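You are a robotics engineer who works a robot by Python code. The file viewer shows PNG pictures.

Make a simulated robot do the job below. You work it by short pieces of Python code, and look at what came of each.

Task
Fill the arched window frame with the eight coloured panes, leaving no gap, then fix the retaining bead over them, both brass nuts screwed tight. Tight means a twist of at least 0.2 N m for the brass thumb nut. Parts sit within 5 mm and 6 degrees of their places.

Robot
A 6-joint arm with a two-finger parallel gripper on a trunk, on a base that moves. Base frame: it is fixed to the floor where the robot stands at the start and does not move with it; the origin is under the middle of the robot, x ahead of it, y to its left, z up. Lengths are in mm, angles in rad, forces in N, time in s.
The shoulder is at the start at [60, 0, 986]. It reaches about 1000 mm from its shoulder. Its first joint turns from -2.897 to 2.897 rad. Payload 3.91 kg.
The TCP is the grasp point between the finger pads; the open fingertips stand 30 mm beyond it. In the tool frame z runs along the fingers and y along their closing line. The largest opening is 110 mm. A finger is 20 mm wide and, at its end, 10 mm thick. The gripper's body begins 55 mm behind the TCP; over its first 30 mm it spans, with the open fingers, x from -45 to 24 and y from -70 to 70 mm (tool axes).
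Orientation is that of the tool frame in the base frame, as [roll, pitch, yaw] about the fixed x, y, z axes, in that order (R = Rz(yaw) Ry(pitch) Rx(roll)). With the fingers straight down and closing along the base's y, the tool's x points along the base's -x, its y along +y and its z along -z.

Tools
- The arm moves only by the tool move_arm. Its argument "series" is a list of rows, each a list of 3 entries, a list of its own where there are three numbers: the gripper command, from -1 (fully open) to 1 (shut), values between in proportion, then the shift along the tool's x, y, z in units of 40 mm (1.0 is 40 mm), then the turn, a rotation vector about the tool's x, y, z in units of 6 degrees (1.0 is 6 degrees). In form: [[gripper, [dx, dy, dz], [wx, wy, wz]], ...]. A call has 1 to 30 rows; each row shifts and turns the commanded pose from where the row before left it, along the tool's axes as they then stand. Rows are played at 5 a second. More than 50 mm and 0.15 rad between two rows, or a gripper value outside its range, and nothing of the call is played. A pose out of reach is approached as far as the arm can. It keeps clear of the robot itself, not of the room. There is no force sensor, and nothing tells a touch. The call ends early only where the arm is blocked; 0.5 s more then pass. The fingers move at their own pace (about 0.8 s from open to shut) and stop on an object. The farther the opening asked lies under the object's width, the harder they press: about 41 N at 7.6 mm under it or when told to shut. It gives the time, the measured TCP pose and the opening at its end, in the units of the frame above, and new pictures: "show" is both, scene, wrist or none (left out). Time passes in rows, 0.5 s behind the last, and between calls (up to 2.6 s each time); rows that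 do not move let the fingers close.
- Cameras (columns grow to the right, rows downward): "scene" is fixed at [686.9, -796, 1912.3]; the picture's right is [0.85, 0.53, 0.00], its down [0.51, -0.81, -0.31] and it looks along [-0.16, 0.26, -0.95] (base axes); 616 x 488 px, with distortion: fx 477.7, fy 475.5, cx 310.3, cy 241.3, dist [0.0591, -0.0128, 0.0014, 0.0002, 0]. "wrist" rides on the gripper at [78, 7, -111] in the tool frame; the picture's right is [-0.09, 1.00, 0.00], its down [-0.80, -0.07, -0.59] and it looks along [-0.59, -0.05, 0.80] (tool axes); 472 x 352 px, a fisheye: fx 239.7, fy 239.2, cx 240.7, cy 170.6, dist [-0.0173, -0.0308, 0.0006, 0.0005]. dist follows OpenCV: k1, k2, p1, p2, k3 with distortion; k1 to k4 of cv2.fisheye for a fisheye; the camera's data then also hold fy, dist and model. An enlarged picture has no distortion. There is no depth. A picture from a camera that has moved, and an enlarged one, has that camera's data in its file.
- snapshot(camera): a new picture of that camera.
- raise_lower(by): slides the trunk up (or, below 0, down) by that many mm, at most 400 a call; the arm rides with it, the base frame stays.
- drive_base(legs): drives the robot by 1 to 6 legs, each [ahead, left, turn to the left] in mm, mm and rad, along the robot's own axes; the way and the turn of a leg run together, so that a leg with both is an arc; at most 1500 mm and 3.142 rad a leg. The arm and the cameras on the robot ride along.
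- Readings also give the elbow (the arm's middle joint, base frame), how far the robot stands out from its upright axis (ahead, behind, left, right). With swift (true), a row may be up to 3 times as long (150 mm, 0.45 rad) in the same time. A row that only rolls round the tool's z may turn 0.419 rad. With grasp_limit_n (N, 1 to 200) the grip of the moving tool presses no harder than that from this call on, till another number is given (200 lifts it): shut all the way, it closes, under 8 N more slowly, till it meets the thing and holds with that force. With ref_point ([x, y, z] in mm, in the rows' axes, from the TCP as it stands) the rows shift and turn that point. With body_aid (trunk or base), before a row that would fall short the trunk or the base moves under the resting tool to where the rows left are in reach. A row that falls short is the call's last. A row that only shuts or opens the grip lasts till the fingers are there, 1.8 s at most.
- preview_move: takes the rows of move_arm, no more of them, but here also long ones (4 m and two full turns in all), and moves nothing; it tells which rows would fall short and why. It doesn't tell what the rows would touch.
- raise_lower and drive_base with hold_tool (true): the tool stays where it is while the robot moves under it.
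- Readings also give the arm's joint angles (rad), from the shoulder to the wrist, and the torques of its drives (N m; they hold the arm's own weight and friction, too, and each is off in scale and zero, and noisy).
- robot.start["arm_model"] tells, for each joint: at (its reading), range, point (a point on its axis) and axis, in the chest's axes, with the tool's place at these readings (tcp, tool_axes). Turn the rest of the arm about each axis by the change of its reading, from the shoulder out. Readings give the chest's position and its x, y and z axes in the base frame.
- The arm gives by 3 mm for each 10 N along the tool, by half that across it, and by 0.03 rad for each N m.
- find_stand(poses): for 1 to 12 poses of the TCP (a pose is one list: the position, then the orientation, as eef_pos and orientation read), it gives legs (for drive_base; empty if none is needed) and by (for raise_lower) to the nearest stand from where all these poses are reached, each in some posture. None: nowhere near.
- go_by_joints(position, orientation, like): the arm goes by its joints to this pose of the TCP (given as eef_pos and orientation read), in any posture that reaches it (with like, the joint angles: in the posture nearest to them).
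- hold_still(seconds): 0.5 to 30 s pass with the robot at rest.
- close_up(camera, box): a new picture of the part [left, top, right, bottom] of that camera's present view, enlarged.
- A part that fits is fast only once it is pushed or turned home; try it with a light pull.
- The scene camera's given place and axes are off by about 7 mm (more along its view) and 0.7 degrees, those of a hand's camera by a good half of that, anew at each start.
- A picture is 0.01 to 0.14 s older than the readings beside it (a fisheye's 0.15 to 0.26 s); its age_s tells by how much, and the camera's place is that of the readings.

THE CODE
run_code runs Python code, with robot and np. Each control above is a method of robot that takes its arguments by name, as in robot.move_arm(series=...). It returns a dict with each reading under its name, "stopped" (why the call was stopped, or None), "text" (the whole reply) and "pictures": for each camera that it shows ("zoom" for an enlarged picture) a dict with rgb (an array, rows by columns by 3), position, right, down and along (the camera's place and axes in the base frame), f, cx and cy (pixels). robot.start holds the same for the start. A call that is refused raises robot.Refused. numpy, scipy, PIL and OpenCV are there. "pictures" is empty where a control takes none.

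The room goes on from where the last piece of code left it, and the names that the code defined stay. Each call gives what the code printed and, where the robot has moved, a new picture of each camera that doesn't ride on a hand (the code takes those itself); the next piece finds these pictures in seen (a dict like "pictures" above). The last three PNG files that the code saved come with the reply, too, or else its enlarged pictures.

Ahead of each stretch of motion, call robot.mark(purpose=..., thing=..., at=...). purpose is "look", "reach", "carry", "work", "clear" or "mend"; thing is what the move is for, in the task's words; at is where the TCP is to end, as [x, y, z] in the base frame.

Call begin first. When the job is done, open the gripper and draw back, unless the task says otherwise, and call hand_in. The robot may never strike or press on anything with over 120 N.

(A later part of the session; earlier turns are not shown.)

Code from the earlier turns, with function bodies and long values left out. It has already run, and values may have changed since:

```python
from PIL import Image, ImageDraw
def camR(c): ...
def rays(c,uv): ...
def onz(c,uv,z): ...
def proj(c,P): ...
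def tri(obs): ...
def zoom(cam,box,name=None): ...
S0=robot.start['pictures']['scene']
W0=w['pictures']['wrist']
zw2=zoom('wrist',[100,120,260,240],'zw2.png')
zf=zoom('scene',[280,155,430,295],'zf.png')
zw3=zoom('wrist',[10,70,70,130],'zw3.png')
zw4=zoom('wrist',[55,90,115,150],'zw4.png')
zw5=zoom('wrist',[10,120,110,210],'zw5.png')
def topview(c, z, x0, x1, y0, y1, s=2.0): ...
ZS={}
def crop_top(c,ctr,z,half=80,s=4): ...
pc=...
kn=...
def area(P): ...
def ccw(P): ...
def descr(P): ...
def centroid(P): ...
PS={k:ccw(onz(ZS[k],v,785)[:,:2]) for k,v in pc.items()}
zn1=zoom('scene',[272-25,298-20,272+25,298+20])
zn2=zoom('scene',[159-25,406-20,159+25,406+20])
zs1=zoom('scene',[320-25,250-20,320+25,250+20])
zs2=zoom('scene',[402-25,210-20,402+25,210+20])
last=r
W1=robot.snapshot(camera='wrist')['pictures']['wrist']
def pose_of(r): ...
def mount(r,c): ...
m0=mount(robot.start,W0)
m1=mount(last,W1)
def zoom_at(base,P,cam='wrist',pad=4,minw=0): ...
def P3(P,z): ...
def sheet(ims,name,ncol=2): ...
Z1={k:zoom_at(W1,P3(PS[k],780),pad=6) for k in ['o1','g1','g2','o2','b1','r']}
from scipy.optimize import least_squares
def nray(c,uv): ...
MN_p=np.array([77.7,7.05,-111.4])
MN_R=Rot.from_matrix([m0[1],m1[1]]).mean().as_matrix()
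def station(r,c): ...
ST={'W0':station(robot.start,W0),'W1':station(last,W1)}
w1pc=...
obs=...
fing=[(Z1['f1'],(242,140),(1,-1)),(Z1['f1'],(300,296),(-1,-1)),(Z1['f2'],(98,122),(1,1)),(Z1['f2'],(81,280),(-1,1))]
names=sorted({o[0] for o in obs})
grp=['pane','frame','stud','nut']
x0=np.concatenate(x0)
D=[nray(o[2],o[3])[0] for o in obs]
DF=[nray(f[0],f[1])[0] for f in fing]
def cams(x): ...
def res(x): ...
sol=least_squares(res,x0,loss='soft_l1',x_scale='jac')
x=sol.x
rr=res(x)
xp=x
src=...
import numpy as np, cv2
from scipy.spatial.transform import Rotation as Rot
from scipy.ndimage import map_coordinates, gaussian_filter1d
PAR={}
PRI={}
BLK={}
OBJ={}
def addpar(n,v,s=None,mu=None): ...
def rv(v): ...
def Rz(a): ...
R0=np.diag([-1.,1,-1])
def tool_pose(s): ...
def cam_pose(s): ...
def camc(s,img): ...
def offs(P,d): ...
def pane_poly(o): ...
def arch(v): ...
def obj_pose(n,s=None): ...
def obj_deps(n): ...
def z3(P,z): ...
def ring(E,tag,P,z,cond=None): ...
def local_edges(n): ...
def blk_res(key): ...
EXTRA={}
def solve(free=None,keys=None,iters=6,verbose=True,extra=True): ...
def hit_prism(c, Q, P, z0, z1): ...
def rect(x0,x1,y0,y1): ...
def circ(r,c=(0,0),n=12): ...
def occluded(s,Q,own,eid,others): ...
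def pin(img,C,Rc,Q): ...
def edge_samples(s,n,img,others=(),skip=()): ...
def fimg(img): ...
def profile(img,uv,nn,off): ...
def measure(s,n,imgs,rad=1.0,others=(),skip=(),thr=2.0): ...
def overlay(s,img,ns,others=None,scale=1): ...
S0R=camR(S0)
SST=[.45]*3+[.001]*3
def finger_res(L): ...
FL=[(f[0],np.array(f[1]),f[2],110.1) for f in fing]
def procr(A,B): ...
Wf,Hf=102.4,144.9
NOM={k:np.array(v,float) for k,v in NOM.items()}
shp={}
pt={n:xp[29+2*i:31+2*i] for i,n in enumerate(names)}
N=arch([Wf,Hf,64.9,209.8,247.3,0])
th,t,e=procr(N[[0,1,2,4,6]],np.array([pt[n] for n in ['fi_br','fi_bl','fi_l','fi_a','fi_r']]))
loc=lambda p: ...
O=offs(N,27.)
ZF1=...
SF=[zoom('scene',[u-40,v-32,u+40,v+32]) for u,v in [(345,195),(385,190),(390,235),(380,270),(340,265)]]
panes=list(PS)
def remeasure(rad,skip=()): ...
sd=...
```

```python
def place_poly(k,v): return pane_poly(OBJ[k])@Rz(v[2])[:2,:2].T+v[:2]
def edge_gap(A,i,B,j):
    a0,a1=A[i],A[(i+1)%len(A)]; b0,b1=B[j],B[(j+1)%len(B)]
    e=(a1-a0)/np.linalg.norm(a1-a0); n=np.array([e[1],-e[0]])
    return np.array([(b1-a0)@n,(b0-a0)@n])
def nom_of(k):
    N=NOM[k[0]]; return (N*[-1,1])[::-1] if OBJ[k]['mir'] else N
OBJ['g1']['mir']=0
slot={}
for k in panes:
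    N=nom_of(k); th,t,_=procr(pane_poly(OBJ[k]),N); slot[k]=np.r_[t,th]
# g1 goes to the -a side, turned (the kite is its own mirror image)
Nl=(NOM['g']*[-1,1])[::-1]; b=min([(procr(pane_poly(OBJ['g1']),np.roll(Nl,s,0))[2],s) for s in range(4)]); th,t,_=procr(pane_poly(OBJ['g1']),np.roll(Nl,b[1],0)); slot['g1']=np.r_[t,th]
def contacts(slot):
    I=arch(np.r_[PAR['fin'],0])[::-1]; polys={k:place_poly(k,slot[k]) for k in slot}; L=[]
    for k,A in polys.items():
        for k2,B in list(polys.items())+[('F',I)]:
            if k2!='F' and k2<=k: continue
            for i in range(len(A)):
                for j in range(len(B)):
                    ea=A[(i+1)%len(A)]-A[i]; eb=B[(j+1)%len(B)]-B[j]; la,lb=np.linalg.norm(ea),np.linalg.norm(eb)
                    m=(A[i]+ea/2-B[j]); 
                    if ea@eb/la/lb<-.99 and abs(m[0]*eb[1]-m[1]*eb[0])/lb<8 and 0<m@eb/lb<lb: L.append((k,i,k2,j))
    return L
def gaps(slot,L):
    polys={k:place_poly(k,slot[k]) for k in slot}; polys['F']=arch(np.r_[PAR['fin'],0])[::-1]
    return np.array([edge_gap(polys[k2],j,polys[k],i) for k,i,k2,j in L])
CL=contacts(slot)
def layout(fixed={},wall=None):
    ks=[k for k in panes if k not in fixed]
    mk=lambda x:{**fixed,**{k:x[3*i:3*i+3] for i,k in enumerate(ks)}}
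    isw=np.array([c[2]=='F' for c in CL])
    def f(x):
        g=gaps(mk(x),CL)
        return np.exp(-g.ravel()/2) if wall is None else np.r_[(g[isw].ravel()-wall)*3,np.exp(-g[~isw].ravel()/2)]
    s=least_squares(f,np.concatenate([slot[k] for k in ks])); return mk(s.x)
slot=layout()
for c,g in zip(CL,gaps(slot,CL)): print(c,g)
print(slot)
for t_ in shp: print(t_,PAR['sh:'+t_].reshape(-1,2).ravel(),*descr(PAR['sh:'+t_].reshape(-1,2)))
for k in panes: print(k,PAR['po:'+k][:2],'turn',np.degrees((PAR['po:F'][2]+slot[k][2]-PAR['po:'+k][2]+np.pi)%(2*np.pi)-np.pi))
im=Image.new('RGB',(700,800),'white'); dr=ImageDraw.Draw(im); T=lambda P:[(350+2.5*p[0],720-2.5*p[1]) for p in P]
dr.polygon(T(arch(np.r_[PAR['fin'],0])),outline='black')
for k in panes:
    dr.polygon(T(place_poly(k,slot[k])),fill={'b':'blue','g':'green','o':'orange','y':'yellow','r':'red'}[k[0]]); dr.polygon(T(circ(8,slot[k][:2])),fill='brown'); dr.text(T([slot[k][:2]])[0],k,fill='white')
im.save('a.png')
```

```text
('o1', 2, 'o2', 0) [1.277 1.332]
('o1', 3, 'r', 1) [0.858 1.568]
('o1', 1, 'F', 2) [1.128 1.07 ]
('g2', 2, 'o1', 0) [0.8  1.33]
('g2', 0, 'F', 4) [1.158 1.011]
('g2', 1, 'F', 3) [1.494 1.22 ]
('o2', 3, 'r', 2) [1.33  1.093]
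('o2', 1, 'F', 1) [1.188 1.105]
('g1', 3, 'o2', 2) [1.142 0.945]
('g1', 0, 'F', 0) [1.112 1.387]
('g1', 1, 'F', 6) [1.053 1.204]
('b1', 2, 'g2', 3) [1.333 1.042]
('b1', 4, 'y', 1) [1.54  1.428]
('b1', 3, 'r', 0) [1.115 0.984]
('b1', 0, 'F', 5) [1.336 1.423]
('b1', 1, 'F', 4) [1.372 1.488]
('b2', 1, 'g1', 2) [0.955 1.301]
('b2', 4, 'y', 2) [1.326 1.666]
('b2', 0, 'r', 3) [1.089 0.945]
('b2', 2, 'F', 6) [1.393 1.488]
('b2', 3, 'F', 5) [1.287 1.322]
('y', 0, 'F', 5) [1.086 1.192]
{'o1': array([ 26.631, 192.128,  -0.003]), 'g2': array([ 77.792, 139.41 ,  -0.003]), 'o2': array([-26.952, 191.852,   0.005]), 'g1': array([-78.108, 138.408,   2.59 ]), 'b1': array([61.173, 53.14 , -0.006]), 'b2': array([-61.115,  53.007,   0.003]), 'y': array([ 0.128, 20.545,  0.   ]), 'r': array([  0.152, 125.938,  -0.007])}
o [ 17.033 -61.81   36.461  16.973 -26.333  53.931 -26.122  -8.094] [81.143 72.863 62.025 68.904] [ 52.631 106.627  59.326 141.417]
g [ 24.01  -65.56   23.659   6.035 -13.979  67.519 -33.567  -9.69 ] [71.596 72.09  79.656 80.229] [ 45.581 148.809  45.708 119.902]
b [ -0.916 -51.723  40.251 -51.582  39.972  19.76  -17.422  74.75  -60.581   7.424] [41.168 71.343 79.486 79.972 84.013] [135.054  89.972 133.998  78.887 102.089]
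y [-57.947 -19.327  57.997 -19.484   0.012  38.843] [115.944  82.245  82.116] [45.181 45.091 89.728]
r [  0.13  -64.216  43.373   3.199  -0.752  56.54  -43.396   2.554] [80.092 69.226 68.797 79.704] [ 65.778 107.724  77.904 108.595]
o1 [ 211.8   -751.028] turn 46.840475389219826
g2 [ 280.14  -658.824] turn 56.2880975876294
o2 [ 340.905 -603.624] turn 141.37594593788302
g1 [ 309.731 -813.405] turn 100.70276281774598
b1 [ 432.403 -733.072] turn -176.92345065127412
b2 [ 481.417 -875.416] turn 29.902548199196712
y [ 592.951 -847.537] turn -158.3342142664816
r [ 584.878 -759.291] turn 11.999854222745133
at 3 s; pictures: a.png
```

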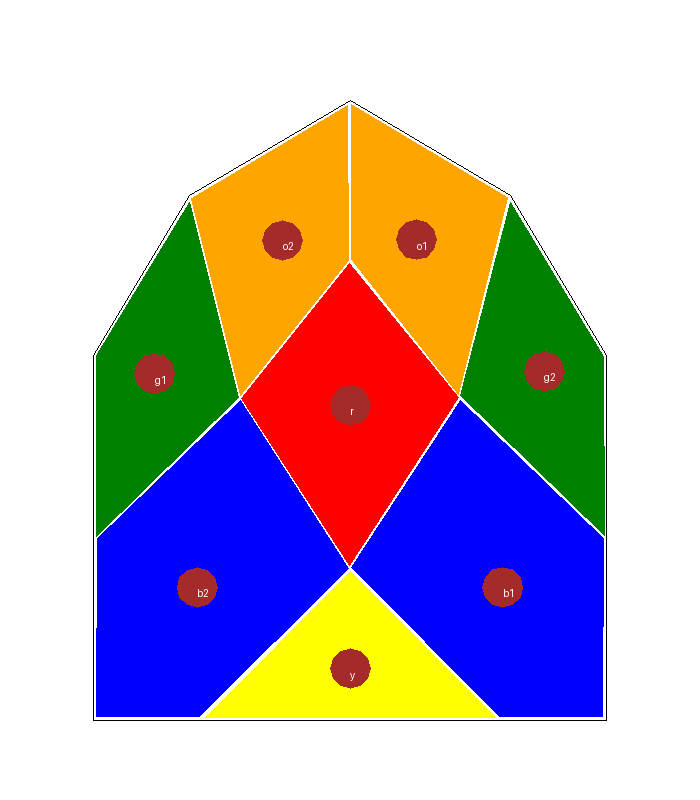

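```python
addpar('sh:h',PAR['sh:g'].copy(),4); OBJ['g1']['type']='h'
for rad in (.9,.6):
    remeasure(rad); sd=solve()
for t_ in 'gh': print(t_,*descr(PAR['sh:'+t_].reshape(-1,2)),PAR['sh:'+t_])
slot=layout()
for c,g in zip(CL,gaps(slot,CL)): print(c,g)
print(PAR['fin'],descr(arch(np.r_[PAR['fin'],0])))
# knob height from the side view
for k,uv in [('o1',(233,292)),('g1',(676-472,277)),('r',(1176-944,775-472))]:
    print(k,tri([(camc('W1',Z1[k]),uv),(camc('S',ZS[k]),kn[k])]),PAR['po:'+k][:2])
print(PAR['z:tray'],PAR['z:frame'],PAR['pdim'],PAR['fdim'])
```

```text
n 596 med 0.52 out>3 22
n 598 med 0.49 out>3 17
g [70.787 73.028 80.335 79.733] [ 46.028 148.829  45.28  119.863] [ 24.036 -65.268  24.044   5.519 -13.748  68.008 -33.34   -9.902]
h [72.139 71.433 78.912 80.797] [ 45.149 148.806  46.088 119.958] [ 24.007 -65.765  23.45    6.372 -14.019  67.19  -33.712  -9.224]
('o1', 2, 'o2', 0) [1.336 1.26 ]
('o1', 3, 'r', 1) [0.887 1.533]
('o1', 1, 'F', 2) [1.145 1.067]
('g2', 2, 'o1', 0) [0.865 1.219]
('g2', 0, 'F', 4) [1.014 1.143]
('g2', 1, 'F', 3) [1.351 1.388]
('o2', 3, 'r', 2) [1.31  1.158]
('o2', 1, 'F', 1) [1.192 1.14 ]
('g1', 3, 'o2', 2) [1.03  1.054]
('g1', 0, 'F', 0) [1.24  1.248]
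('g1', 1, 'F', 6) [1.191 1.078]
('b1', 2, 'g2', 3) [1.221 1.167]
('b1', 4, 'y', 1) [1.569 1.391]
('b1', 3, 'r', 0) [1.187 0.97 ]
('b1', 0, 'F', 5) [1.394 1.434]
('b1', 1, 'F', 4) [1.414 1.46 ]
('b2', 1, 'g1', 2) [1.048 1.199]
('b2', 4, 'y', 2) [1.296 1.695]
('b2', 0, 'r', 3) [1.053 0.996]
('b2', 2, 'F', 6) [1.373 1.506]
('b2', 3, 'F', 5) [1.287 1.351]
('y', 0, 'F', 5) [1.082 1.184]
[102.566 145.869  64.01  209.792 247.745] (array([205.132, 145.869,  74.65 ,  74.416,  74.416,  74.65 , 145.869]), array([ 90.   ,  90.   , 148.903, 151.762, 118.67 , 151.762, 148.903]))
o1 (array([ 211.738, -750.76 ,  809.639]), array([1.432, 1.432])) [ 211.663 -750.82 ]
g1 (array([ 308.642, -813.112,  807.231]), array([0.509, 0.509])) [ 309.578 -813.35 ]
r (array([ 584.341, -758.546,  807.582]), array([0.267, 0.267])) [ 584.755 -759.214]
[793.923] [795.143] [11.774  3.823  7.856 18.   ] [11.369 17.442  2.771 24.   ]
at 3 s; pictures: none, as the robot has not moved
```

```python
PAR['pdim'][3]=14; PRI['pdim'][0][3]=14
def Rpsi(psi): return Rz(psi)@R0
def psi_of(R): return np.arctan2(-R[1,0],-R[0,0])
def wrap(a): return (a+np.pi)%(2*np.pi)-np.pi
def gcmd(gap): return float(np.clip(1-gap/55,-1,1))
def rows_from(p,R,poses):
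    rows=[]
    for g,q,Q in poses:
        rows.append([float(g),[float(v) for v in R.T@(q-p)/40],[float(v) for v in Rot.from_matrix(R.T@Q).as_rotvec()/np.radians(6)]]); p,R=q,Q
    return rows
def smooth_path(way,rad=25):
    # polyline with rounded corners -> dense points
    way=[np.array(w_,float) for w_ in way]; pts=[way[0]]
    for i in range(1,len(way)-1):
        a,b,c=way[i-1:i+2]; r1=min(rad,np.linalg.norm(b-a)*(.5 if i>1 else .7)); r2=min(rad,np.linalg.norm(c-b)*(.5 if i<len(way)-2 else .7))
        s=b+(a-b)/np.linalg.norm(a-b)*r1; e=b+(c-b)/np.linalg.norm(c-b)*r2
        for t in np.linspace(0,1,12): pts.append((1-t)**2*s+2*t*(1-t)*b+t*t*e)
    pts.append(way[-1]); pts=np.array(pts); L=np.r_[0,np.cumsum(np.linalg.norm(np.diff(pts,axis=0),axis=1))]
    s=np.linspace(0,L[-1],600); return np.c_[[np.interp(s,L,pts[:,j]) for j in range(3)]].T,s
def plan(p,R,way,dpsi,g0,g1=None,s_turn=(0,0),s_grip=(0,0),vmax=44,v0=10,v1=6,acc=14,rad=40,tilt=None):
    # way: waypoints after p; turn and grip run between s_turn[0] mm after the start and s_turn[1] mm before the end
    P,s=smooth_path([p]+list(way),rad); L=s[-1]; g1=g0 if g1 is None else g1
    fr=lambda a:np.clip((s-a[0])/max(L-a[0]-a[1],1e-6),0,1)
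    ft=fr(s_turn); fg=fr(s_grip); ds=s[1]
    v=np.minimum(vmax,np.minimum(np.sqrt(v0**2+2*acc*s),np.sqrt(v1**2+2*acc*(L-s))))
    dt=np.maximum(ds/v[1:],abs(dpsi)*np.diff(ft)/.142); T=np.r_[0,np.cumsum(dt)]; n=max(int(np.ceil(T[-1])),1)
    Rend=Rpsi(psi_of(R)+dpsi); Rend=Rend if tilt is None else tilt@Rend; corr=Rot.from_matrix(Rend@(Rz(dpsi)@R).T).as_rotvec()
    out=[]
    for t in np.linspace(0,T[-1],n+1)[1:]:
        I=lambda y:np.interp(t,T,y); f=I(ft)
        out.append((g0+(g1-g0)*I(fg),np.array([I(P[:,j]) for j in range(3)]),rv(corr*f)@Rz(dpsi*f)@R))
    return out
LOG=[]
def play(p,R,poses,**kw):
    global last,cmd
    rows=rows_from(p,R,poses); assert len(rows)<=30,len(rows)
    last=robot.move_arm(series=rows,**kw); cmd=(poses[-1][1],poses[-1][2],poses[-1][0])
    q,Q=pose_of(last); LOG.append((cmd,last))
    print('rows',len(rows),'t',last['t'],'stopped',last['stopped'],'pos',q,'err',q-cmd[0],'rot err',Rot.from_matrix(Q@cmd[1].T).as_rotvec(),'gap',last['finger_gap'],'q',last['joint angles'])
    return last
nst=[2]
def new_station():
    c=robot.snapshot(camera='wrist')['pictures']['wrist']; s='W%d'%nst[0]; nst[0]+=1
    ST[s]=station(last,c); ST[s]['imgs']=[]; ST[s]['cmd']=cmd; addpar('st:'+s,np.zeros(6),SST); return s
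def shot(s,P,pad=5,minw=50):
    z=zoom_at(camc(s,ST[s]['base']),P,pad=pad,minw=minw); ST[s]['imgs'].append(z); return z
def wpoly(n,s=None):
    p,R=obj_pose(n,s); return z3(pane_poly(OBJ[n]),0)@R.T+p
p,R=tool_pose('W1'); R=Rpsi(psi_of(R))
k='b2'; tgt=np.r_[PAR['po:'+k][:2],862]
poses=plan(p,R,[tgt+[0,0,45],tgt],np.radians(-50)-psi_of(R),-1,gcmd(36),s_turn=(0,30),s_grip=(0,60))
print(robot.preview_move(series=rows_from(p,R,poses))['text'])
robot.mark(purpose='reach',thing='blue pane',at=tgt.tolist())
play(p,R,poses); print(last['text'])
s=new_station(); Image.fromarray(ST[s]['base']['rgb']).resize((944,704),Image.LANCZOS).save('w.png')
```

```text
every row is in reach
rows 11 t 5.9 stopped None pos [ 483.6 -876.9  860.6] err [ 2.283 -1.686 -1.4  ] rot err [-0.005 -0.006  0.005] gap 35.8 q [0.211, 1.089, 0.0, 0.833, 0.0, 1.218, 0.044]
t: 5.9
eef_pos: [483.6, -876.9, 860.6]
orientation: [3.14, 0.008, 2.274]
finger_gap: 35.8
joint angles: [0.211, 1.089, 0.0, 0.833, 0.0, 1.218, 0.044]
joint torques: [-1.07, -41.89, 0.73, -5.26, -0.7, -0.01, 0.01]
elbow: [313.9, -597.0, 1228.2]
joints allow a turn about the tool's z of: [2.967, -2.967]
trunk travel left (down, up): [-401.0, 139.0]
robot x, y, heading: [23.0, -298.6, -0.613]
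stands out: [767.0, 281.0, 280.0, 280.0]
chest position: [19.7, -299.2, 989.9]
chest axes: [[0.8185, -0.5744, 0.0026], [0.5744, 0.8186, 0.0016], [-0.0031, 0.0002, 1.0]]
at 6 s; pictures: scene, w.png
```

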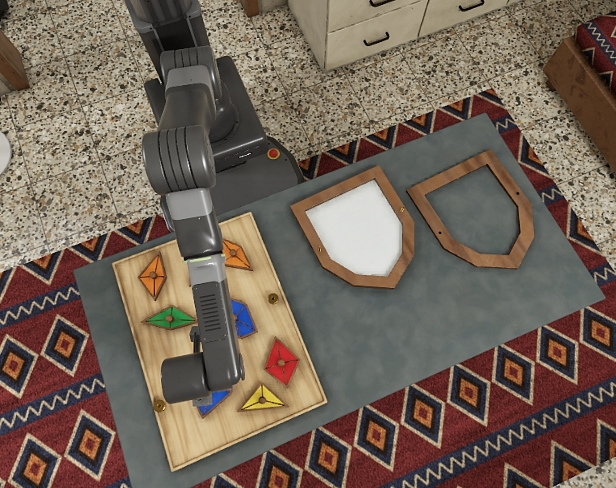

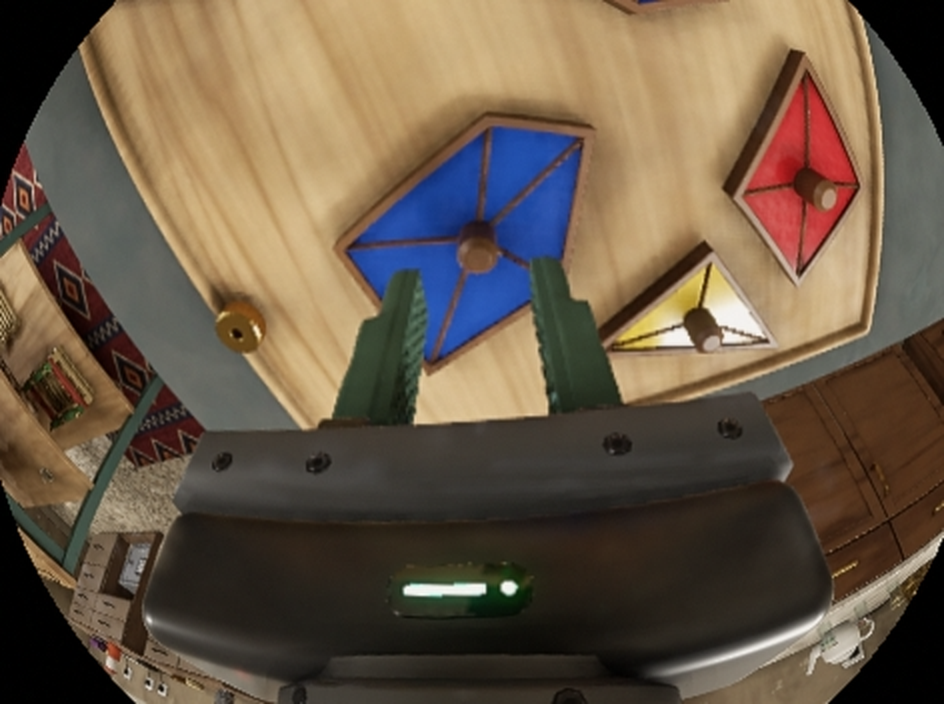

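```python
def coarse(s,ns,imgs,others=(),rng=3,free='st'):
    pass
Z2={k:shot(s,np.r_[wpoly(k),wpoly(k)-[0,0,12]]) for k in ['b2','y','r']}
Z2['n2']=shot(s,[[407,-977,800]],minw=45)
Z2['f1']=zoom('wrist',[185,120,235,170]); Z2['f2']=zoom('wrist',[250,115,300,165])
for rad in (2,1.2,.7,.5):
    for k in ['b2','y','r']: measure(s,k,[Z2[k]],rad)
    sd=solve()
remeasure(.6); sd=solve()
for k in ['mount','st:W0','st:W1','st:W2','z:tray','z:frame','pdim','po:b2']: print(k,PAR[k],sd[k])
print(tool_pose(s)[0])
def fingers_overlay(img,gap):
    im=img['rgb'].copy(); m=PAR['mount']
    for sx in (1,-1):
        for sy in (1,-1):
            q=(np.array([sx*PAR['fw'][0],sy*gap/2,30])-MN_p-m[:3])@(MN_R@rv(m[3:])); u=q[:2]/q[2]*img['f']+[img['cx'],img['cy']]
            cv2.circle(im,(int(round(u[0])),int(round(u[1]))),3,(255,255,0),1)
    return im
sheet([overlay(s,Z2[k],[k]) for k in ['b2','y','r']]+[Z2['n2']['rgb'],fingers_overlay(Z2['f1'],35.8),fingers_overlay(Z2['f2'],35.8)],'a.png',3)
```

```text
n 654 med 0.51 out>3 27
n 654 med 0.53 out>3 19
n 654 med 0.53 out>3 19
n 654 med 0.53 out>3 19
n 636 med 0.52 out>3 9
mount [ 3.84   1.369 -0.025 -0.001 -0.001  0.014] [0.282 0.203 0.409 0.001 0.001 0.001]
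st:W0 [-0.278  0.109  0.533  0.001 -0.001  0.   ] [0.424 0.424 0.377 0.001 0.001 0.001]
st:W1 [ 0.591 -0.387 -0.542 -0.001  0.001 -0.001] [0.282 0.281 0.3   0.001 0.001 0.001]
st:W2 [-0.342  0.33  -0.007 -0.001 -0.     0.001] [0.376 0.38  0.314 0.001 0.001 0.001]
z:tray [793.447] [0.572]
z:frame [794.662] [0.585]
pdim [11.84   3.813  7.855 14.   ] [0.071 0.024 0.079 0.01 ]
po:b2 [ 482.928 -876.39    -2.628] [0.548 0.588 0.013]
[ 482.681 -876.546  860.281]
at 6 s; pictures: a.png
```

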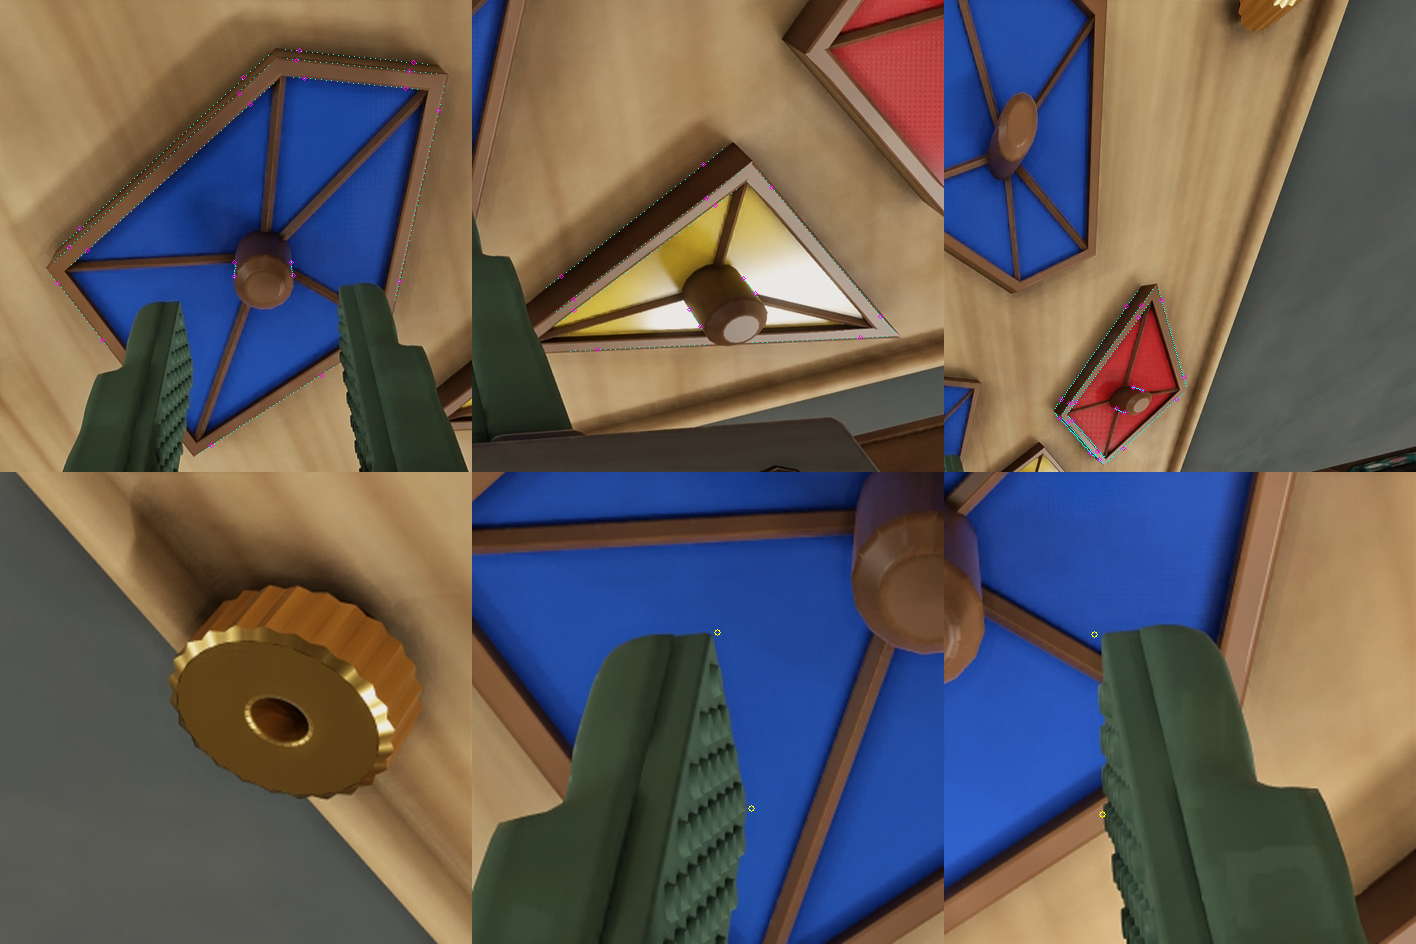

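```python
addpar('fw',[9.5,.6],[1,1])
def finger_res(L):
    m=PAR['mount']; out=[]
    for img,uv,sg,gap in L:
        q=(np.array([sg[0]*PAR['fw'][0],sg[1]*(gap/2+PAR['fw'][1]),30])-MN_p-m[:3])@(MN_R@rv(m[3:]))
        out.append((q[:2]/q[2]*img['f']+[img['cx'],img['cy']]-uv)/2.5)
    return np.concatenate(out)
FL+=[(Z2['f1'],np.array([237,162]),(1,-1),35.8),(Z2['f2'],np.array([158,161]),(1,1),35.8)]
sd=solve()
for k in ['mount','fw','st:W0','st:W1','st:W2','z:tray','z:frame','pdim','po:b2']: print(k,PAR[k],sd[k])
print(finger_res(FL)); p,R=tool_pose(s); print(p,R[:,2],np.degrees(psi_of(R)))
tp,tR=obj_pose('b2'); print('knob in tool',(tp-p)@R)
```

```text
n 640 med 0.52 out>3 9
mount [ 4.974  1.442 -1.967 -0.001 -0.001  0.013] [0.435 0.168 0.72  0.001 0.001 0.001]
fw [9.593 0.827] [0.135 0.227]
st:W0 [-0.255  0.169  0.508  0.001 -0.001  0.   ] [0.421 0.425 0.377 0.001 0.001 0.001]
st:W1 [ 0.642 -0.469 -0.617 -0.001  0.001 -0.001] [0.282 0.282 0.301 0.001 0.001 0.001]
st:W2 [-0.395  0.328  0.055 -0.001 -0.001  0.001] [0.374 0.38  0.315 0.001 0.001 0.001]
z:tray [795.613] [0.874]
z:frame [796.838] [0.884]
pdim [11.829  3.81   7.848 14.   ] [0.071 0.024 0.079 0.01 ]
po:b2 [ 482.177 -875.386   -2.628] [0.581 0.654 0.013]
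[ 0.117 -0.187 -0.926 -0.003  0.469  0.103  0.15   0.116  0.532 -0.403 -0.542  0.279]
[ 482.628 -876.548  860.344] [ 0.007 -0.005 -1.   ] -49.73879170629146
knob in tool [ 1.695  0.291 64.72 ]
at 6 s; pictures: none, as the robot has not moved
```

```python
def grasp_pane(k,s,dz=32.0):
    p,R=tool_pose(s); tp,_=obj_pose(k); tgt=tp+[0,0,dz]
    poses=plan(p,R,[tgt],0,gcmd(36),gcmd(30),v0=10,v1=3,acc=6)
    poses+=[(gcmd(30),*poses[-1][1:]),(1.,*poses[-1][1:])]
    robot.mark(purpose='reach',thing=NAME[k[0]],at=tgt.tolist())
    play(p,R,poses)
NAME={'b':'blue pane','g':'green pane','o':'orange pane','y':'yellow pane','r':'red pane'}
def inhand(k,s,init=None,n=None):
    n=n or k+'@'+s; OBJ[n]={a:b for a,b in OBJ[k].items() if a!='z'}; OBJ[n]['hand']=True
    if init is None:
        p,R=tool_pose(s); Rb=R@R0; tp,tR=obj_pose(k); M=Rb.T@tR; t=Rb.T@(tp-p); t[1]=0
        yaw=np.arctan2(M[1,0],M[0,0]); tl=Rot.from_matrix(M@Rz(-yaw)).as_rotvec(); init=[*t,yaw,tl[0],tl[1]]
    addpar('po:'+n,init,[3,3,2,.1,.02,.02]); return n
def pane_shots(n,s,minw=40):
    P=wpoly(n,s); c=obj_pose(n,s)[0]; ims=[shot(s,np.r_[P,P-[0,0,12]])]
    for i in range(len(P)):
        q=np.array([P[i],P[(i+1)%len(P)]]); ims.append(shot(s,np.r_[q,q-[0,0,12]],minw=minw))
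    return ims
grasp_pane('b2',s)
s=new_station(); h=inhand('b2',s); ims=pane_shots(h,s)
Zy=shot(s,np.r_[wpoly('y'),wpoly('y')-[0,0,12]]); Zr=shot(s,np.r_[wpoly('r'),wpoly('r')-[0,0,12]])
for rad in (2,1.2,.7,.5):
    measure(s,h,ims,rad); measure(s,'y',[Zy],rad,others=[h]); measure(s,'r',[Zr],rad,others=[h]); sd=solve(free=['po:'+h,'st:'+s])
print(PRI['po:'+h][0],PAR['po:'+h],sd['po:'+h],PAR['st:'+s],tool_pose(s)[0]-cmd[0],obj_pose(h,s)[0])
sheet([overlay(s,i,[h]) for i in ims],'a.png',3)
```

```text
rows 6 t 7.7 stopped None pos [ 483.9 -874.6  828.2] err [1.723 0.786 0.587] rot err [-0.     0.     0.002] gap 15.0 q [0.209, 1.129, 0.0, 0.848, -0.003, 1.168, 0.047]
n 84 med 0.52 out>3 7
n 80 med 0.47 out>3 1
n 84 med 0.57 out>3 1
n 84 med 0.59 out>3 2
[ -0.453   0.    -32.254  -1.762   0.002   0.   ] [ -0.226  -0.044 -31.017  -1.762   0.      0.   ] [0.026 0.031 0.079 0.001 0.002 0.002] [-0.72  -0.089 -0.636  0.     0.001  0.   ] [ 0.637  0.476 -0.385] [ 482.561 -874.809  796.21 ]
at 8 s; pictures: scene, a.png
```

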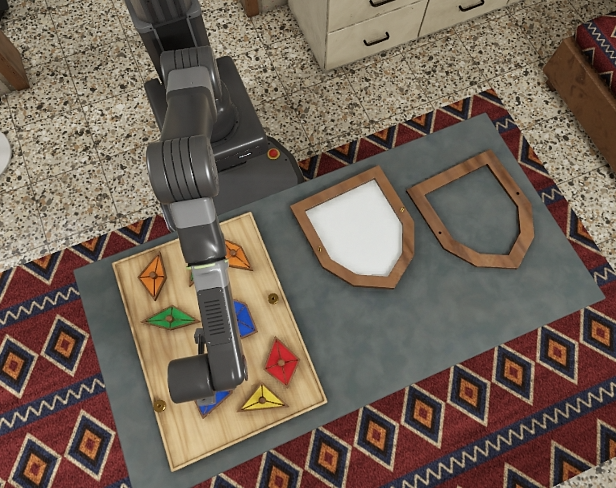

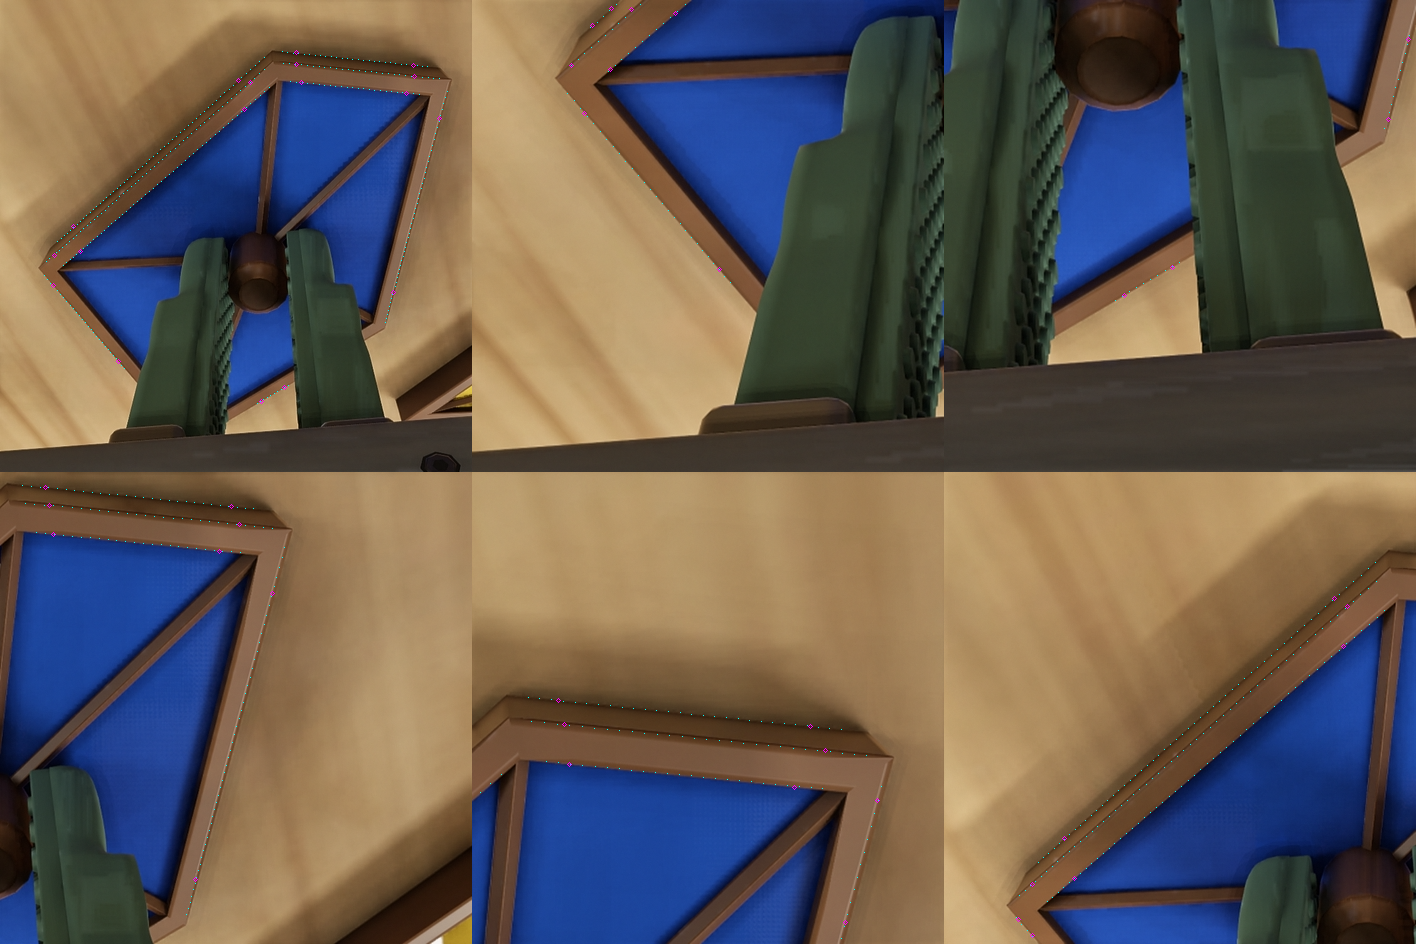

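```python
def on_tray(h,s,z='z:tray'):
    def f():
        p,R=obj_pose(h,s); return np.r_[(p[2]-PAR[z][0])/.25,R[:2,2]/.003]
    EXTRA['tray'+h]=(f,['po:'+h,'st:'+s,z])
on_tray(h,s); sd=solve()
for k in ['mount','fw','z:tray','z:frame','pdim','po:'+h]: print(k,PAR[k],sd[k])
def slot_pose(k,v=None,dz=0):
    v=slot[k] if v is None else v; fp,fR=obj_pose('F'); return fp+fR@np.r_[v[:2],dz], fR@Rz(v[2])
def tool_for(h,op,oR):
    v=PAR['po:'+h]; Rb=oR@(rv([v[4],v[5],0])@Rz(v[3])).T
    return op-Rb@v[:3], Rb@R0
def carry(k,h,s,turn_hint=0,dz=18,v=None,lift=62):
    p,R=tool_pose(s); tp,tR=tool_for(h,*slot_pose(k,v,dz))
    dpsi=turn_hint+wrap(psi_of(tR)-psi_of(R)-turn_hint); tilt=tR@Rpsi(psi_of(tR)).T
    zt=p[2]+lift
    poses=plan(p,R,[np.r_[p[:2],zt],np.r_[tp[:2],zt],tp],dpsi,1.,s_turn=(32,22),v0=6,v1=4,acc=10,rad=32,tilt=tilt)
    robot.mark(purpose='carry',thing=NAME[k[0]],at=(tp-[0,0,dz]).tolist())
    if len(poses)>30: print('long',len(poses))
    print(robot.preview_move(series=rows_from(p,R,poses))['text'])
    play(p,R,poses)
slot=layout(wall=0.8)
print(np.c_[[c[0]+c[2] for c in CL],gaps(slot,CL).round(2)])
carry('b2',h,s)
s=new_station(); Image.fromarray(ST[s]['base']['rgb']).resize((944,704),Image.LANCZOS).save('w.png')
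```

```text
n 727 med 0.52 out>3 10
mount [ 4.921  1.414 -1.87  -0.001 -0.001  0.013] [0.407 0.163 0.668 0.001 0.001 0.001]
fw [9.589 0.8  ] [0.134 0.214]
z:tray [795.829] [0.787]
z:frame [797.027] [0.804]
pdim [11.861  3.838  7.846 14.   ] [0.061 0.019 0.076 0.01 ]
po:b2@W3 [ -0.17   -0.063 -31.067  -1.761   0.001   0.001] [0.597 0.207 0.719 0.013 0.002 0.002]
[['o1o2' '1.37' '1.43']
 ['o1r' '1.41' '2.13']
 ['o1F' '0.79' '0.79']
 ['g2o1' '1.19' '1.31']
 ['g2F' '0.75' '0.82']
 ['g2F' '0.82' '0.77']
 ['o2r' '1.81' '1.72']
 ['o2F' '0.79' '0.78']
 ['g1o2' '1.2' '1.31']
 ['g1F' '0.76' '0.82']
 ['g1F' '0.82' '0.75']
 ['b1g2' '1.84' '1.81']
 ['b1y' '2.04' '2.01']
 ['b1r' '1.75' '1.48']
 ['b1F' '0.81' '0.78']
 ['b1F' '0.78' '0.8']
 ['b2g1' '1.38' '1.35']
 ['b2y' '1.92' '2.14']
 ['b2r' '1.63' '1.51']
 ['b2F' '0.8' '0.79']
 ['b2F' '0.77' '0.81']
 ['yF' '0.79' '0.79']]
every row is in reach
rows 19 t 12.3 stopped None pos [ 560.6 -296.7  848.6] err [ 5.688 -0.006  2.506] rot err [-0.     0.002 -0.008] gap 15.0 q [-0.817, 0.761, 0.0, 1.566, 0.003, 0.819, 0.553]
at 12 s; pictures: scene, w.png
```

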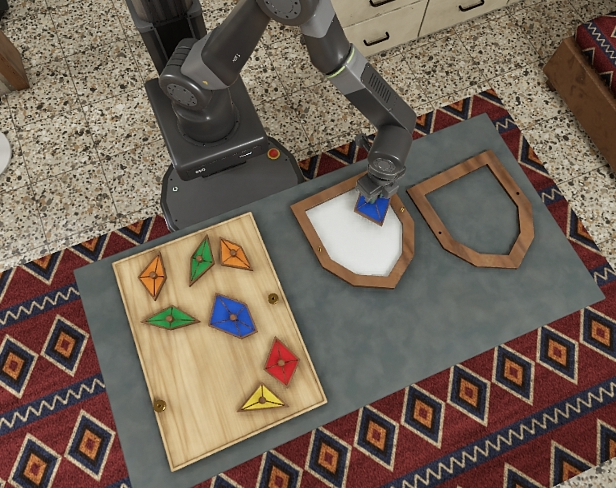

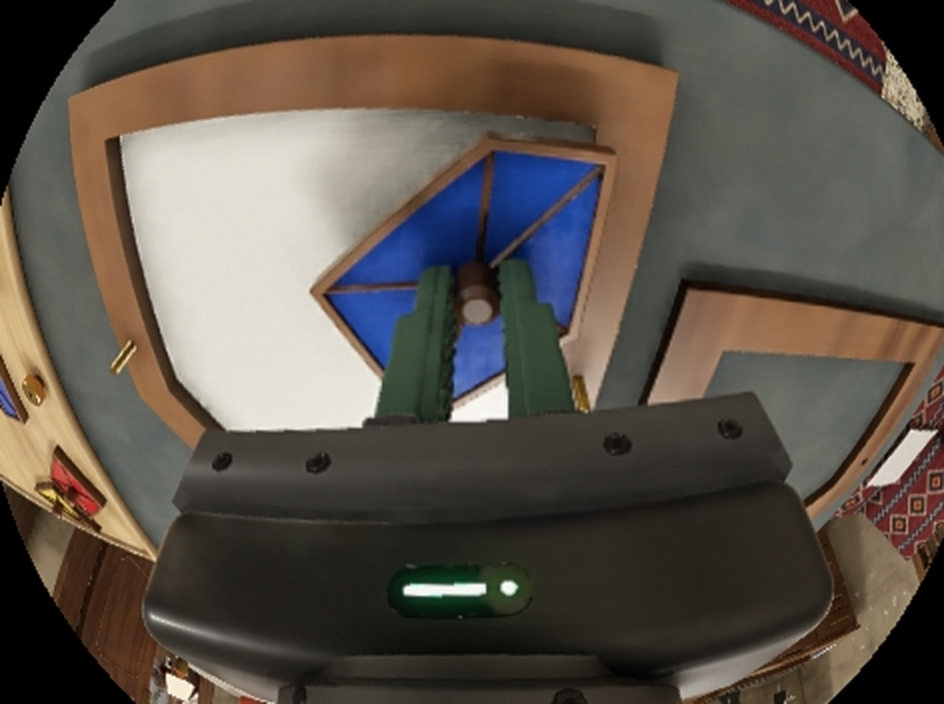

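```python
def frame_shots(s):
    ims=[]
    for b in [(30,10,130,110),(110,5,230,100),(200,5,300,100),(260,20,350,110),(260,90,340,210),(30,100,130,220),(120,100,200,220),(330,100,440,200)]:
        z=zoom('wrist',b); ims.append(z); ST[s]['imgs'].append(z)
    return ims
h2=inhand('b2',s,PAR['po:'+h].copy()); ims=pane_shots(h2,s); fi=frame_shots(s)
for rad in (2,1.2,.7,.5):
    measure(s,h2,ims,min(rad,1),others=['F']); measure(s,'F',fi+ims[1:],rad,others=[h2]); sd=solve(free=['po:'+h2,'st:'+s,'po:F'])
sd=solve()
def in_frame(n,s=None):
    fp,fR=obj_pose('F'); p,R=obj_pose(n,s); M=fR.T@R
    return np.r_[fR.T@(p-fp),np.arctan2(M[1,0],M[0,0])],M[:2,2]
for k in ['mount','z:tray','z:frame','pdim','fdim','fin','po:'+h,'po:'+h2,'st:'+s]: print(k,PAR[k],sd[k])
print(in_frame(h2,s),slot['b2'])
sheet([overlay(s,i,[h2,'F']) for i in [ims[0],ims[3],ims[4],fi[0],fi[3],fi[5]]],'a.png',3)
```

```text
n 460 med 0.63 out>3 14
n 456 med 0.64 out>3 6
n 458 med 0.63 out>3 10
n 458 med 0.61 out>3 9
n 843 med 0.51 out>3 13
mount [ 4.981  1.443 -1.883 -0.002 -0.001  0.014] [0.381 0.154 0.624 0.001 0.001 0.001]
z:tray [795.919] [0.728]
z:frame [797.145] [0.731]
pdim [11.756  3.907  7.842 14.   ] [0.06  0.018 0.076 0.01 ]
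fdim [11.656 17.436  2.758 24.   ] [0.058 0.108 0.045 0.01 ]
fin [102.578 145.72   64.029 209.666 247.71 ] [0.074 0.13  0.107 0.181 0.186]
po:b2@W3 [ -0.219  -0.067 -30.951  -1.762   0.002   0.   ] [0.571 0.206 0.67  0.013 0.002 0.002]
po:b2@W4 [ -0.231  -0.087 -31.185  -1.763  -0.002  -0.004] [0.571 0.207 0.672 0.013 0.003 0.002]
st:W4 [-0.26   0.651  0.041 -0.001 -0.     0.001] [0.261 0.255 0.265 0.001 0.001 0.001]
(array([-65.435,  56.555,  21.268,  -0.006]), array([-0.002, -0.005])) [-62.252  53.022   0.004]
at 12 s; pictures: a.png
```

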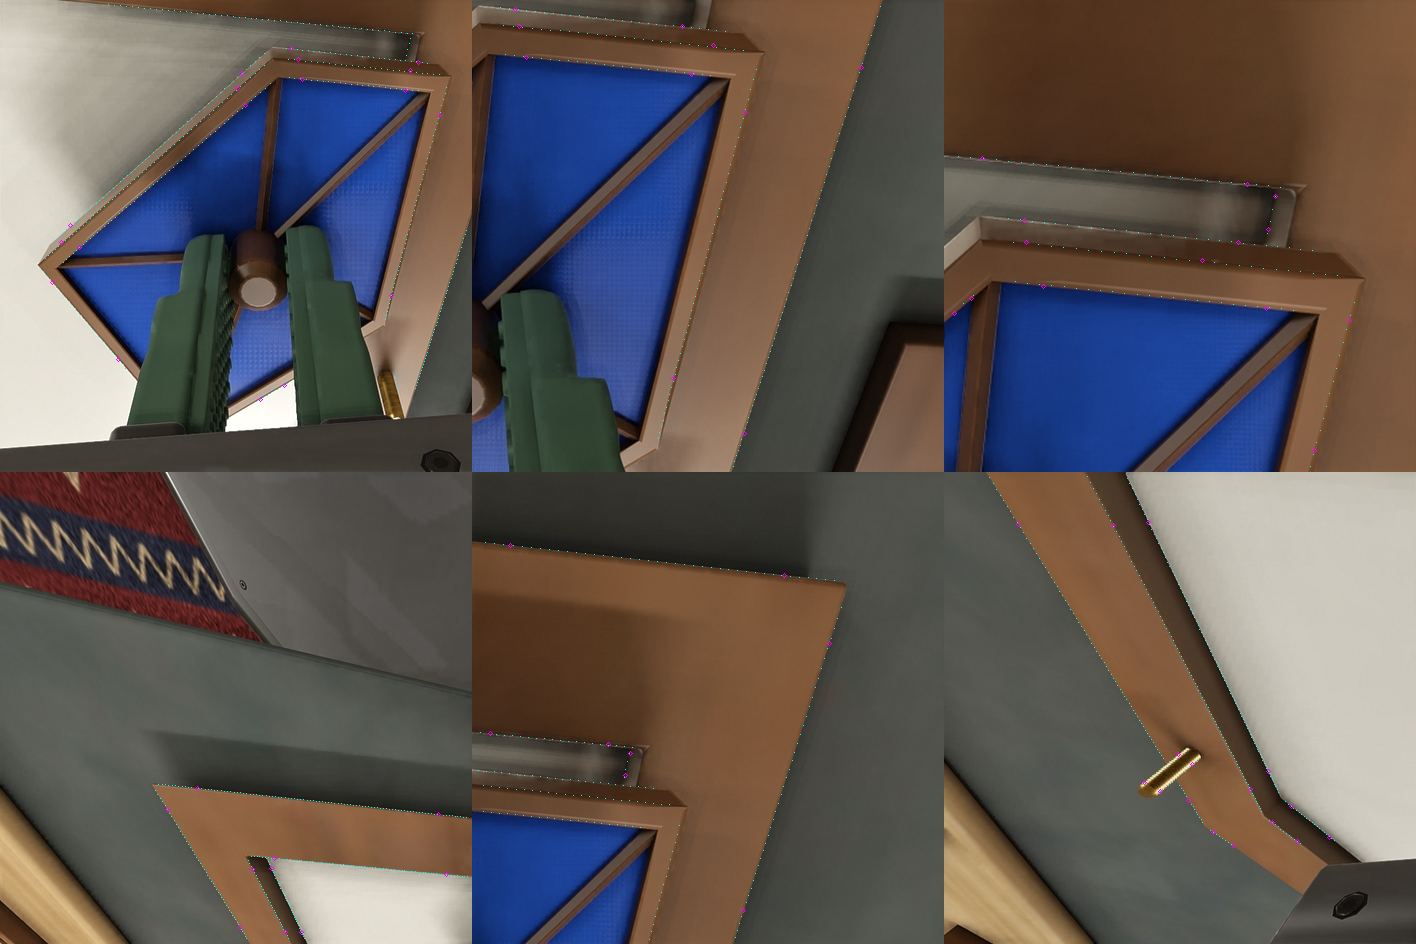

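```python
# reconstruct the relative commands so far
REL=[]
for (c,r),s0,vert in zip(LOG,['W1','W2','W3'],[True,False,False]):
    p,R=tool_pose(s0); R=Rpsi(psi_of(R)) if vert else R
    REL.append((R.T@(c[0]-p),R.T@c[1]))
_play=play
def play(p,R,poses,**kw):
    REL.append((R.T@(poses[-1][1]-p),R.T@poses[-1][2])); return _play(p,R,poses,**kw)
def chain_report(first=0):
    def chain(x):
        p,R=tool_pose('W1'); p=p+x[:3]; R=rv(x[3:])@R; E=[]
        for (d,Q),(c,r) in zip(REL,LOG):
            p=p+R@d; R=R@Q; ss=[s for s in ST if ST[s]['read'] is r]; q,M=tool_pose(ss[0]) if ss else pose_of(r)
            E.append(np.r_[q-p,Rot.from_matrix(M@R.T).as_rotvec()*1000])
        return np.array(E),p,R
    so=least_squares(lambda x:np.r_[(chain(x)[0]*[1,1,1,.2,.2,.2]).ravel(),x[:3],x[3:]*200],np.zeros(6)); print(so.x); print(chain(so.x)[0][first:]); return chain(so.x)[1:]
chain_report()
def adjust(k,h,s,dz,v=None,n=3,g=1.):
    p,R=tool_pose(s); tp,tR=tool_for(h,*slot_pose(k,v,dz)); w_=Rot.from_matrix(tR@R.T).as_rotvec(); poses=[]
    for i in range(1,n+1):
        f=i/n; fl=min(1,i/max(n-1,1)); q=p+(tp-p)*[fl,fl,f]; poses.append((g,q,rv(w_*fl)@R))
    play(p,R,poses)
def look_hover(k,hprev,others=(),glob=False,rads=(1.6,1.0,.6,.5),show=True):
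    s=new_station(); h=inhand(k,s,PAR['po:'+hprev].copy()); ims=pane_shots(h,s); fi=frame_shots(s); oth=['F',h]+list(others)
    for rad in rads:
        measure(s,h,ims,min(rad,1),others=oth); measure(s,'F',fi+ims[1:],rad,others=oth)
        sd=solve(free=['po:'+h,'st:'+s],verbose=False)
    for o in others: measure(s,o,fi+ims[1:],.6,others=oth)
    sd=solve(free=None if glob else ['po:'+h,'st:'+s])
    v,t=in_frame(h,s); print(s,'in hand',PAR['po:'+h],'in frame',v,'tilt',t,'off',v[[0,1,3]]-slot[k],'tool-cmd',tool_pose(s)[0]-cmd[0],Rot.from_matrix(tool_pose(s)[1]@cmd[1].T).as_rotvec())
    if show: sheet([overlay(s,i,oth) for i in (ims+fi[:3])[:6]],'a.png',3)
    return s,h
robot.mark(purpose='carry',thing='blue pane',at=tool_for(h2,*slot_pose('b2'))[0].tolist())
adjust('b2',h2,s,14)
s,h=look_hover('b2',h2); chain_report()
```

```text
[ 1.338 -0.228 -1.683 -0.001 -0.004 -0.   ]
[[-0.625 -0.713 -0.594 -2.989 -0.981  4.9  ]
 [ 0.445 -0.335 -1.009 -4.34   0.921  6.753]
 [ 1.518  0.82  -0.081 -4.151  1.161 -1.562]]
rows 3 t 13.3 stopped None pos [ 554.2 -298.2  842.3] err [-1.102 -1.032 -0.029] rot err [ 0.004  0.002 -0.001] gap 15.0 q [-0.812, 0.764, 0.0, 1.585, 0.016, 0.798, 0.532]
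n 90 med 0.79 out>3 1
W5 in hand [ -0.212  -0.172 -31.071  -1.762   0.002  -0.001] in frame [-60.389  51.584  15.173   0.002] tilt [0.005 0.006] off [ 1.863 -1.438 -0.001] tool-cmd [-2.127 -0.878  1.059] [ 0.003  0.002 -0.002]
[ 1.279 -0.313 -1.454 -0.    -0.003 -0.   ]
[[-0.51  -0.704 -0.665 -3.457 -1.456  4.84 ]
 [ 0.576 -0.342 -1.08  -4.807  0.446  6.694]
 [ 1.673  0.819 -0.388 -4.62   0.688 -1.62 ]
 [-0.461 -0.085  0.679 -1.334  2.382 -3.495]]
at 13 s; pictures: scene, a.png
```

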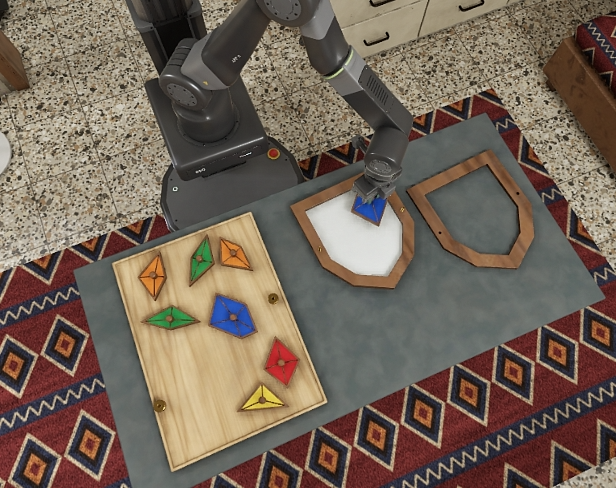

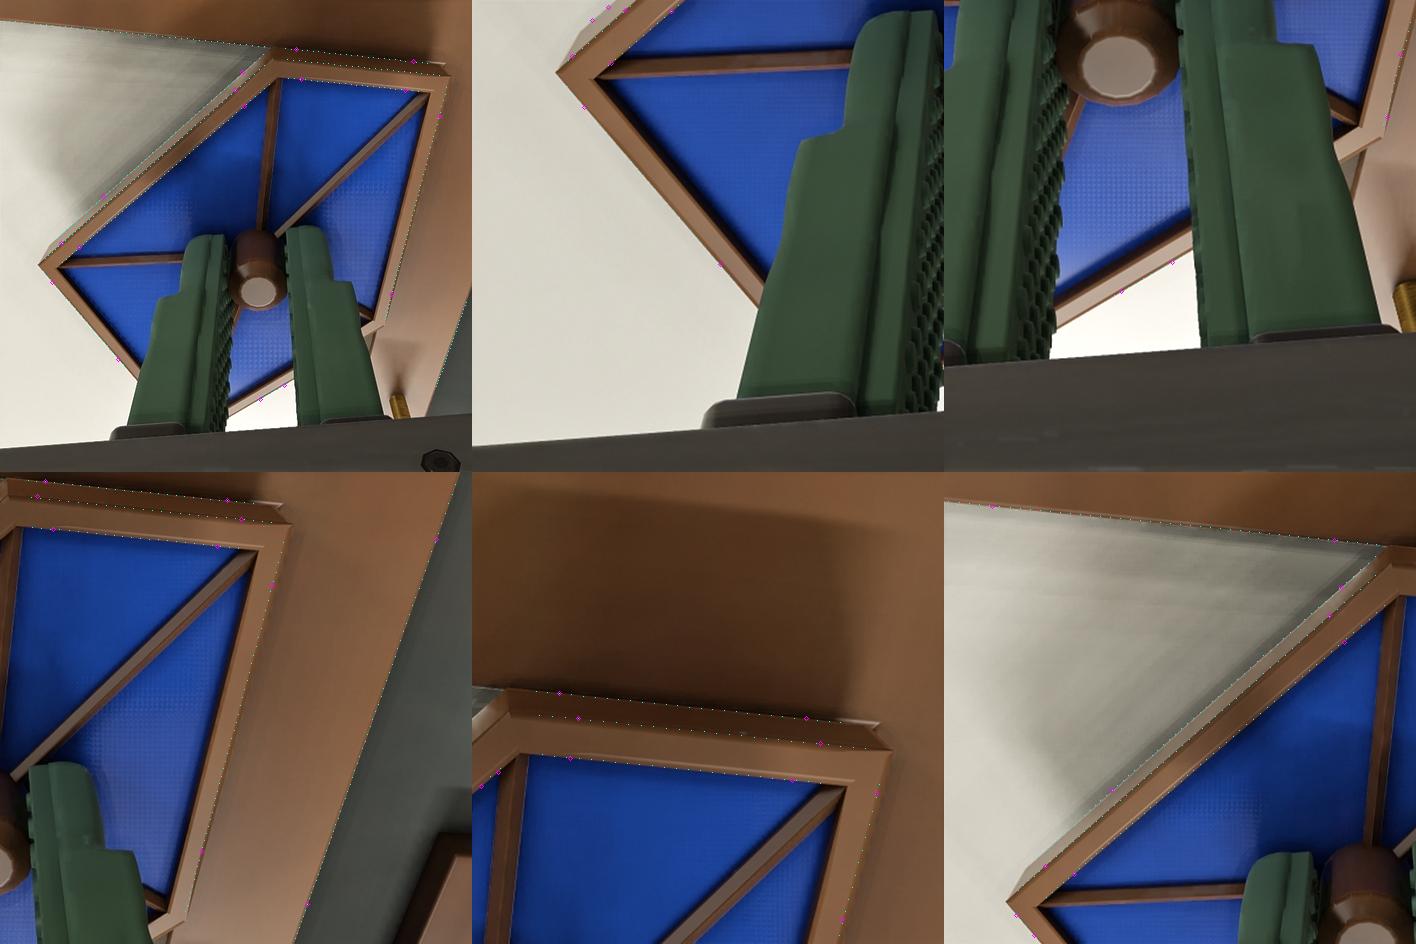

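```python
last=robot.hold_still(seconds=1.0); print(last['text'])
s,h=look_hover('b2',h,show=False)
```

```text
t: 14.3
eef_pos: [554.3, -298.2, 842.5]
orientation: [3.137, -0.007, 2.797]
finger_gap: 15.0
joint angles: [-0.812, 0.764, 0.0, 1.585, 0.014, 0.798, 0.532]
joint torques: [-0.35, -30.88, 0.37, -4.26, -0.61, 0.11, -0.08]
elbow: [329.2, -283.7, 1327.6]
trunk travel left (down, up): [-401.0, 139.0]
robot x, y, heading: [23.1, -298.6, -0.613]
stands out: [486.0, 281.0, 410.0, 280.0]
chest position: [20.2, -297.7, 990.2]
chest axes: [[0.8186, -0.5744, 0.0038], [0.5744, 0.8186, -0.0003], [-0.003, 0.0025, 1.0]]
n 96 med 0.64 out>3 3
W6 in hand [ -0.187  -0.182 -31.109  -1.762   0.002  -0.002] in frame [-60.165  52.102  14.742   0.003] tilt [0.005 0.005] off [ 2.087 -0.92  -0.001] tool-cmd [-1.82  -1.29   0.666] [ 0.002  0.002 -0.001]
at 14 s; pictures: scene, 124_zoom.png, 125_zoom.png, 126_zoom.png
```

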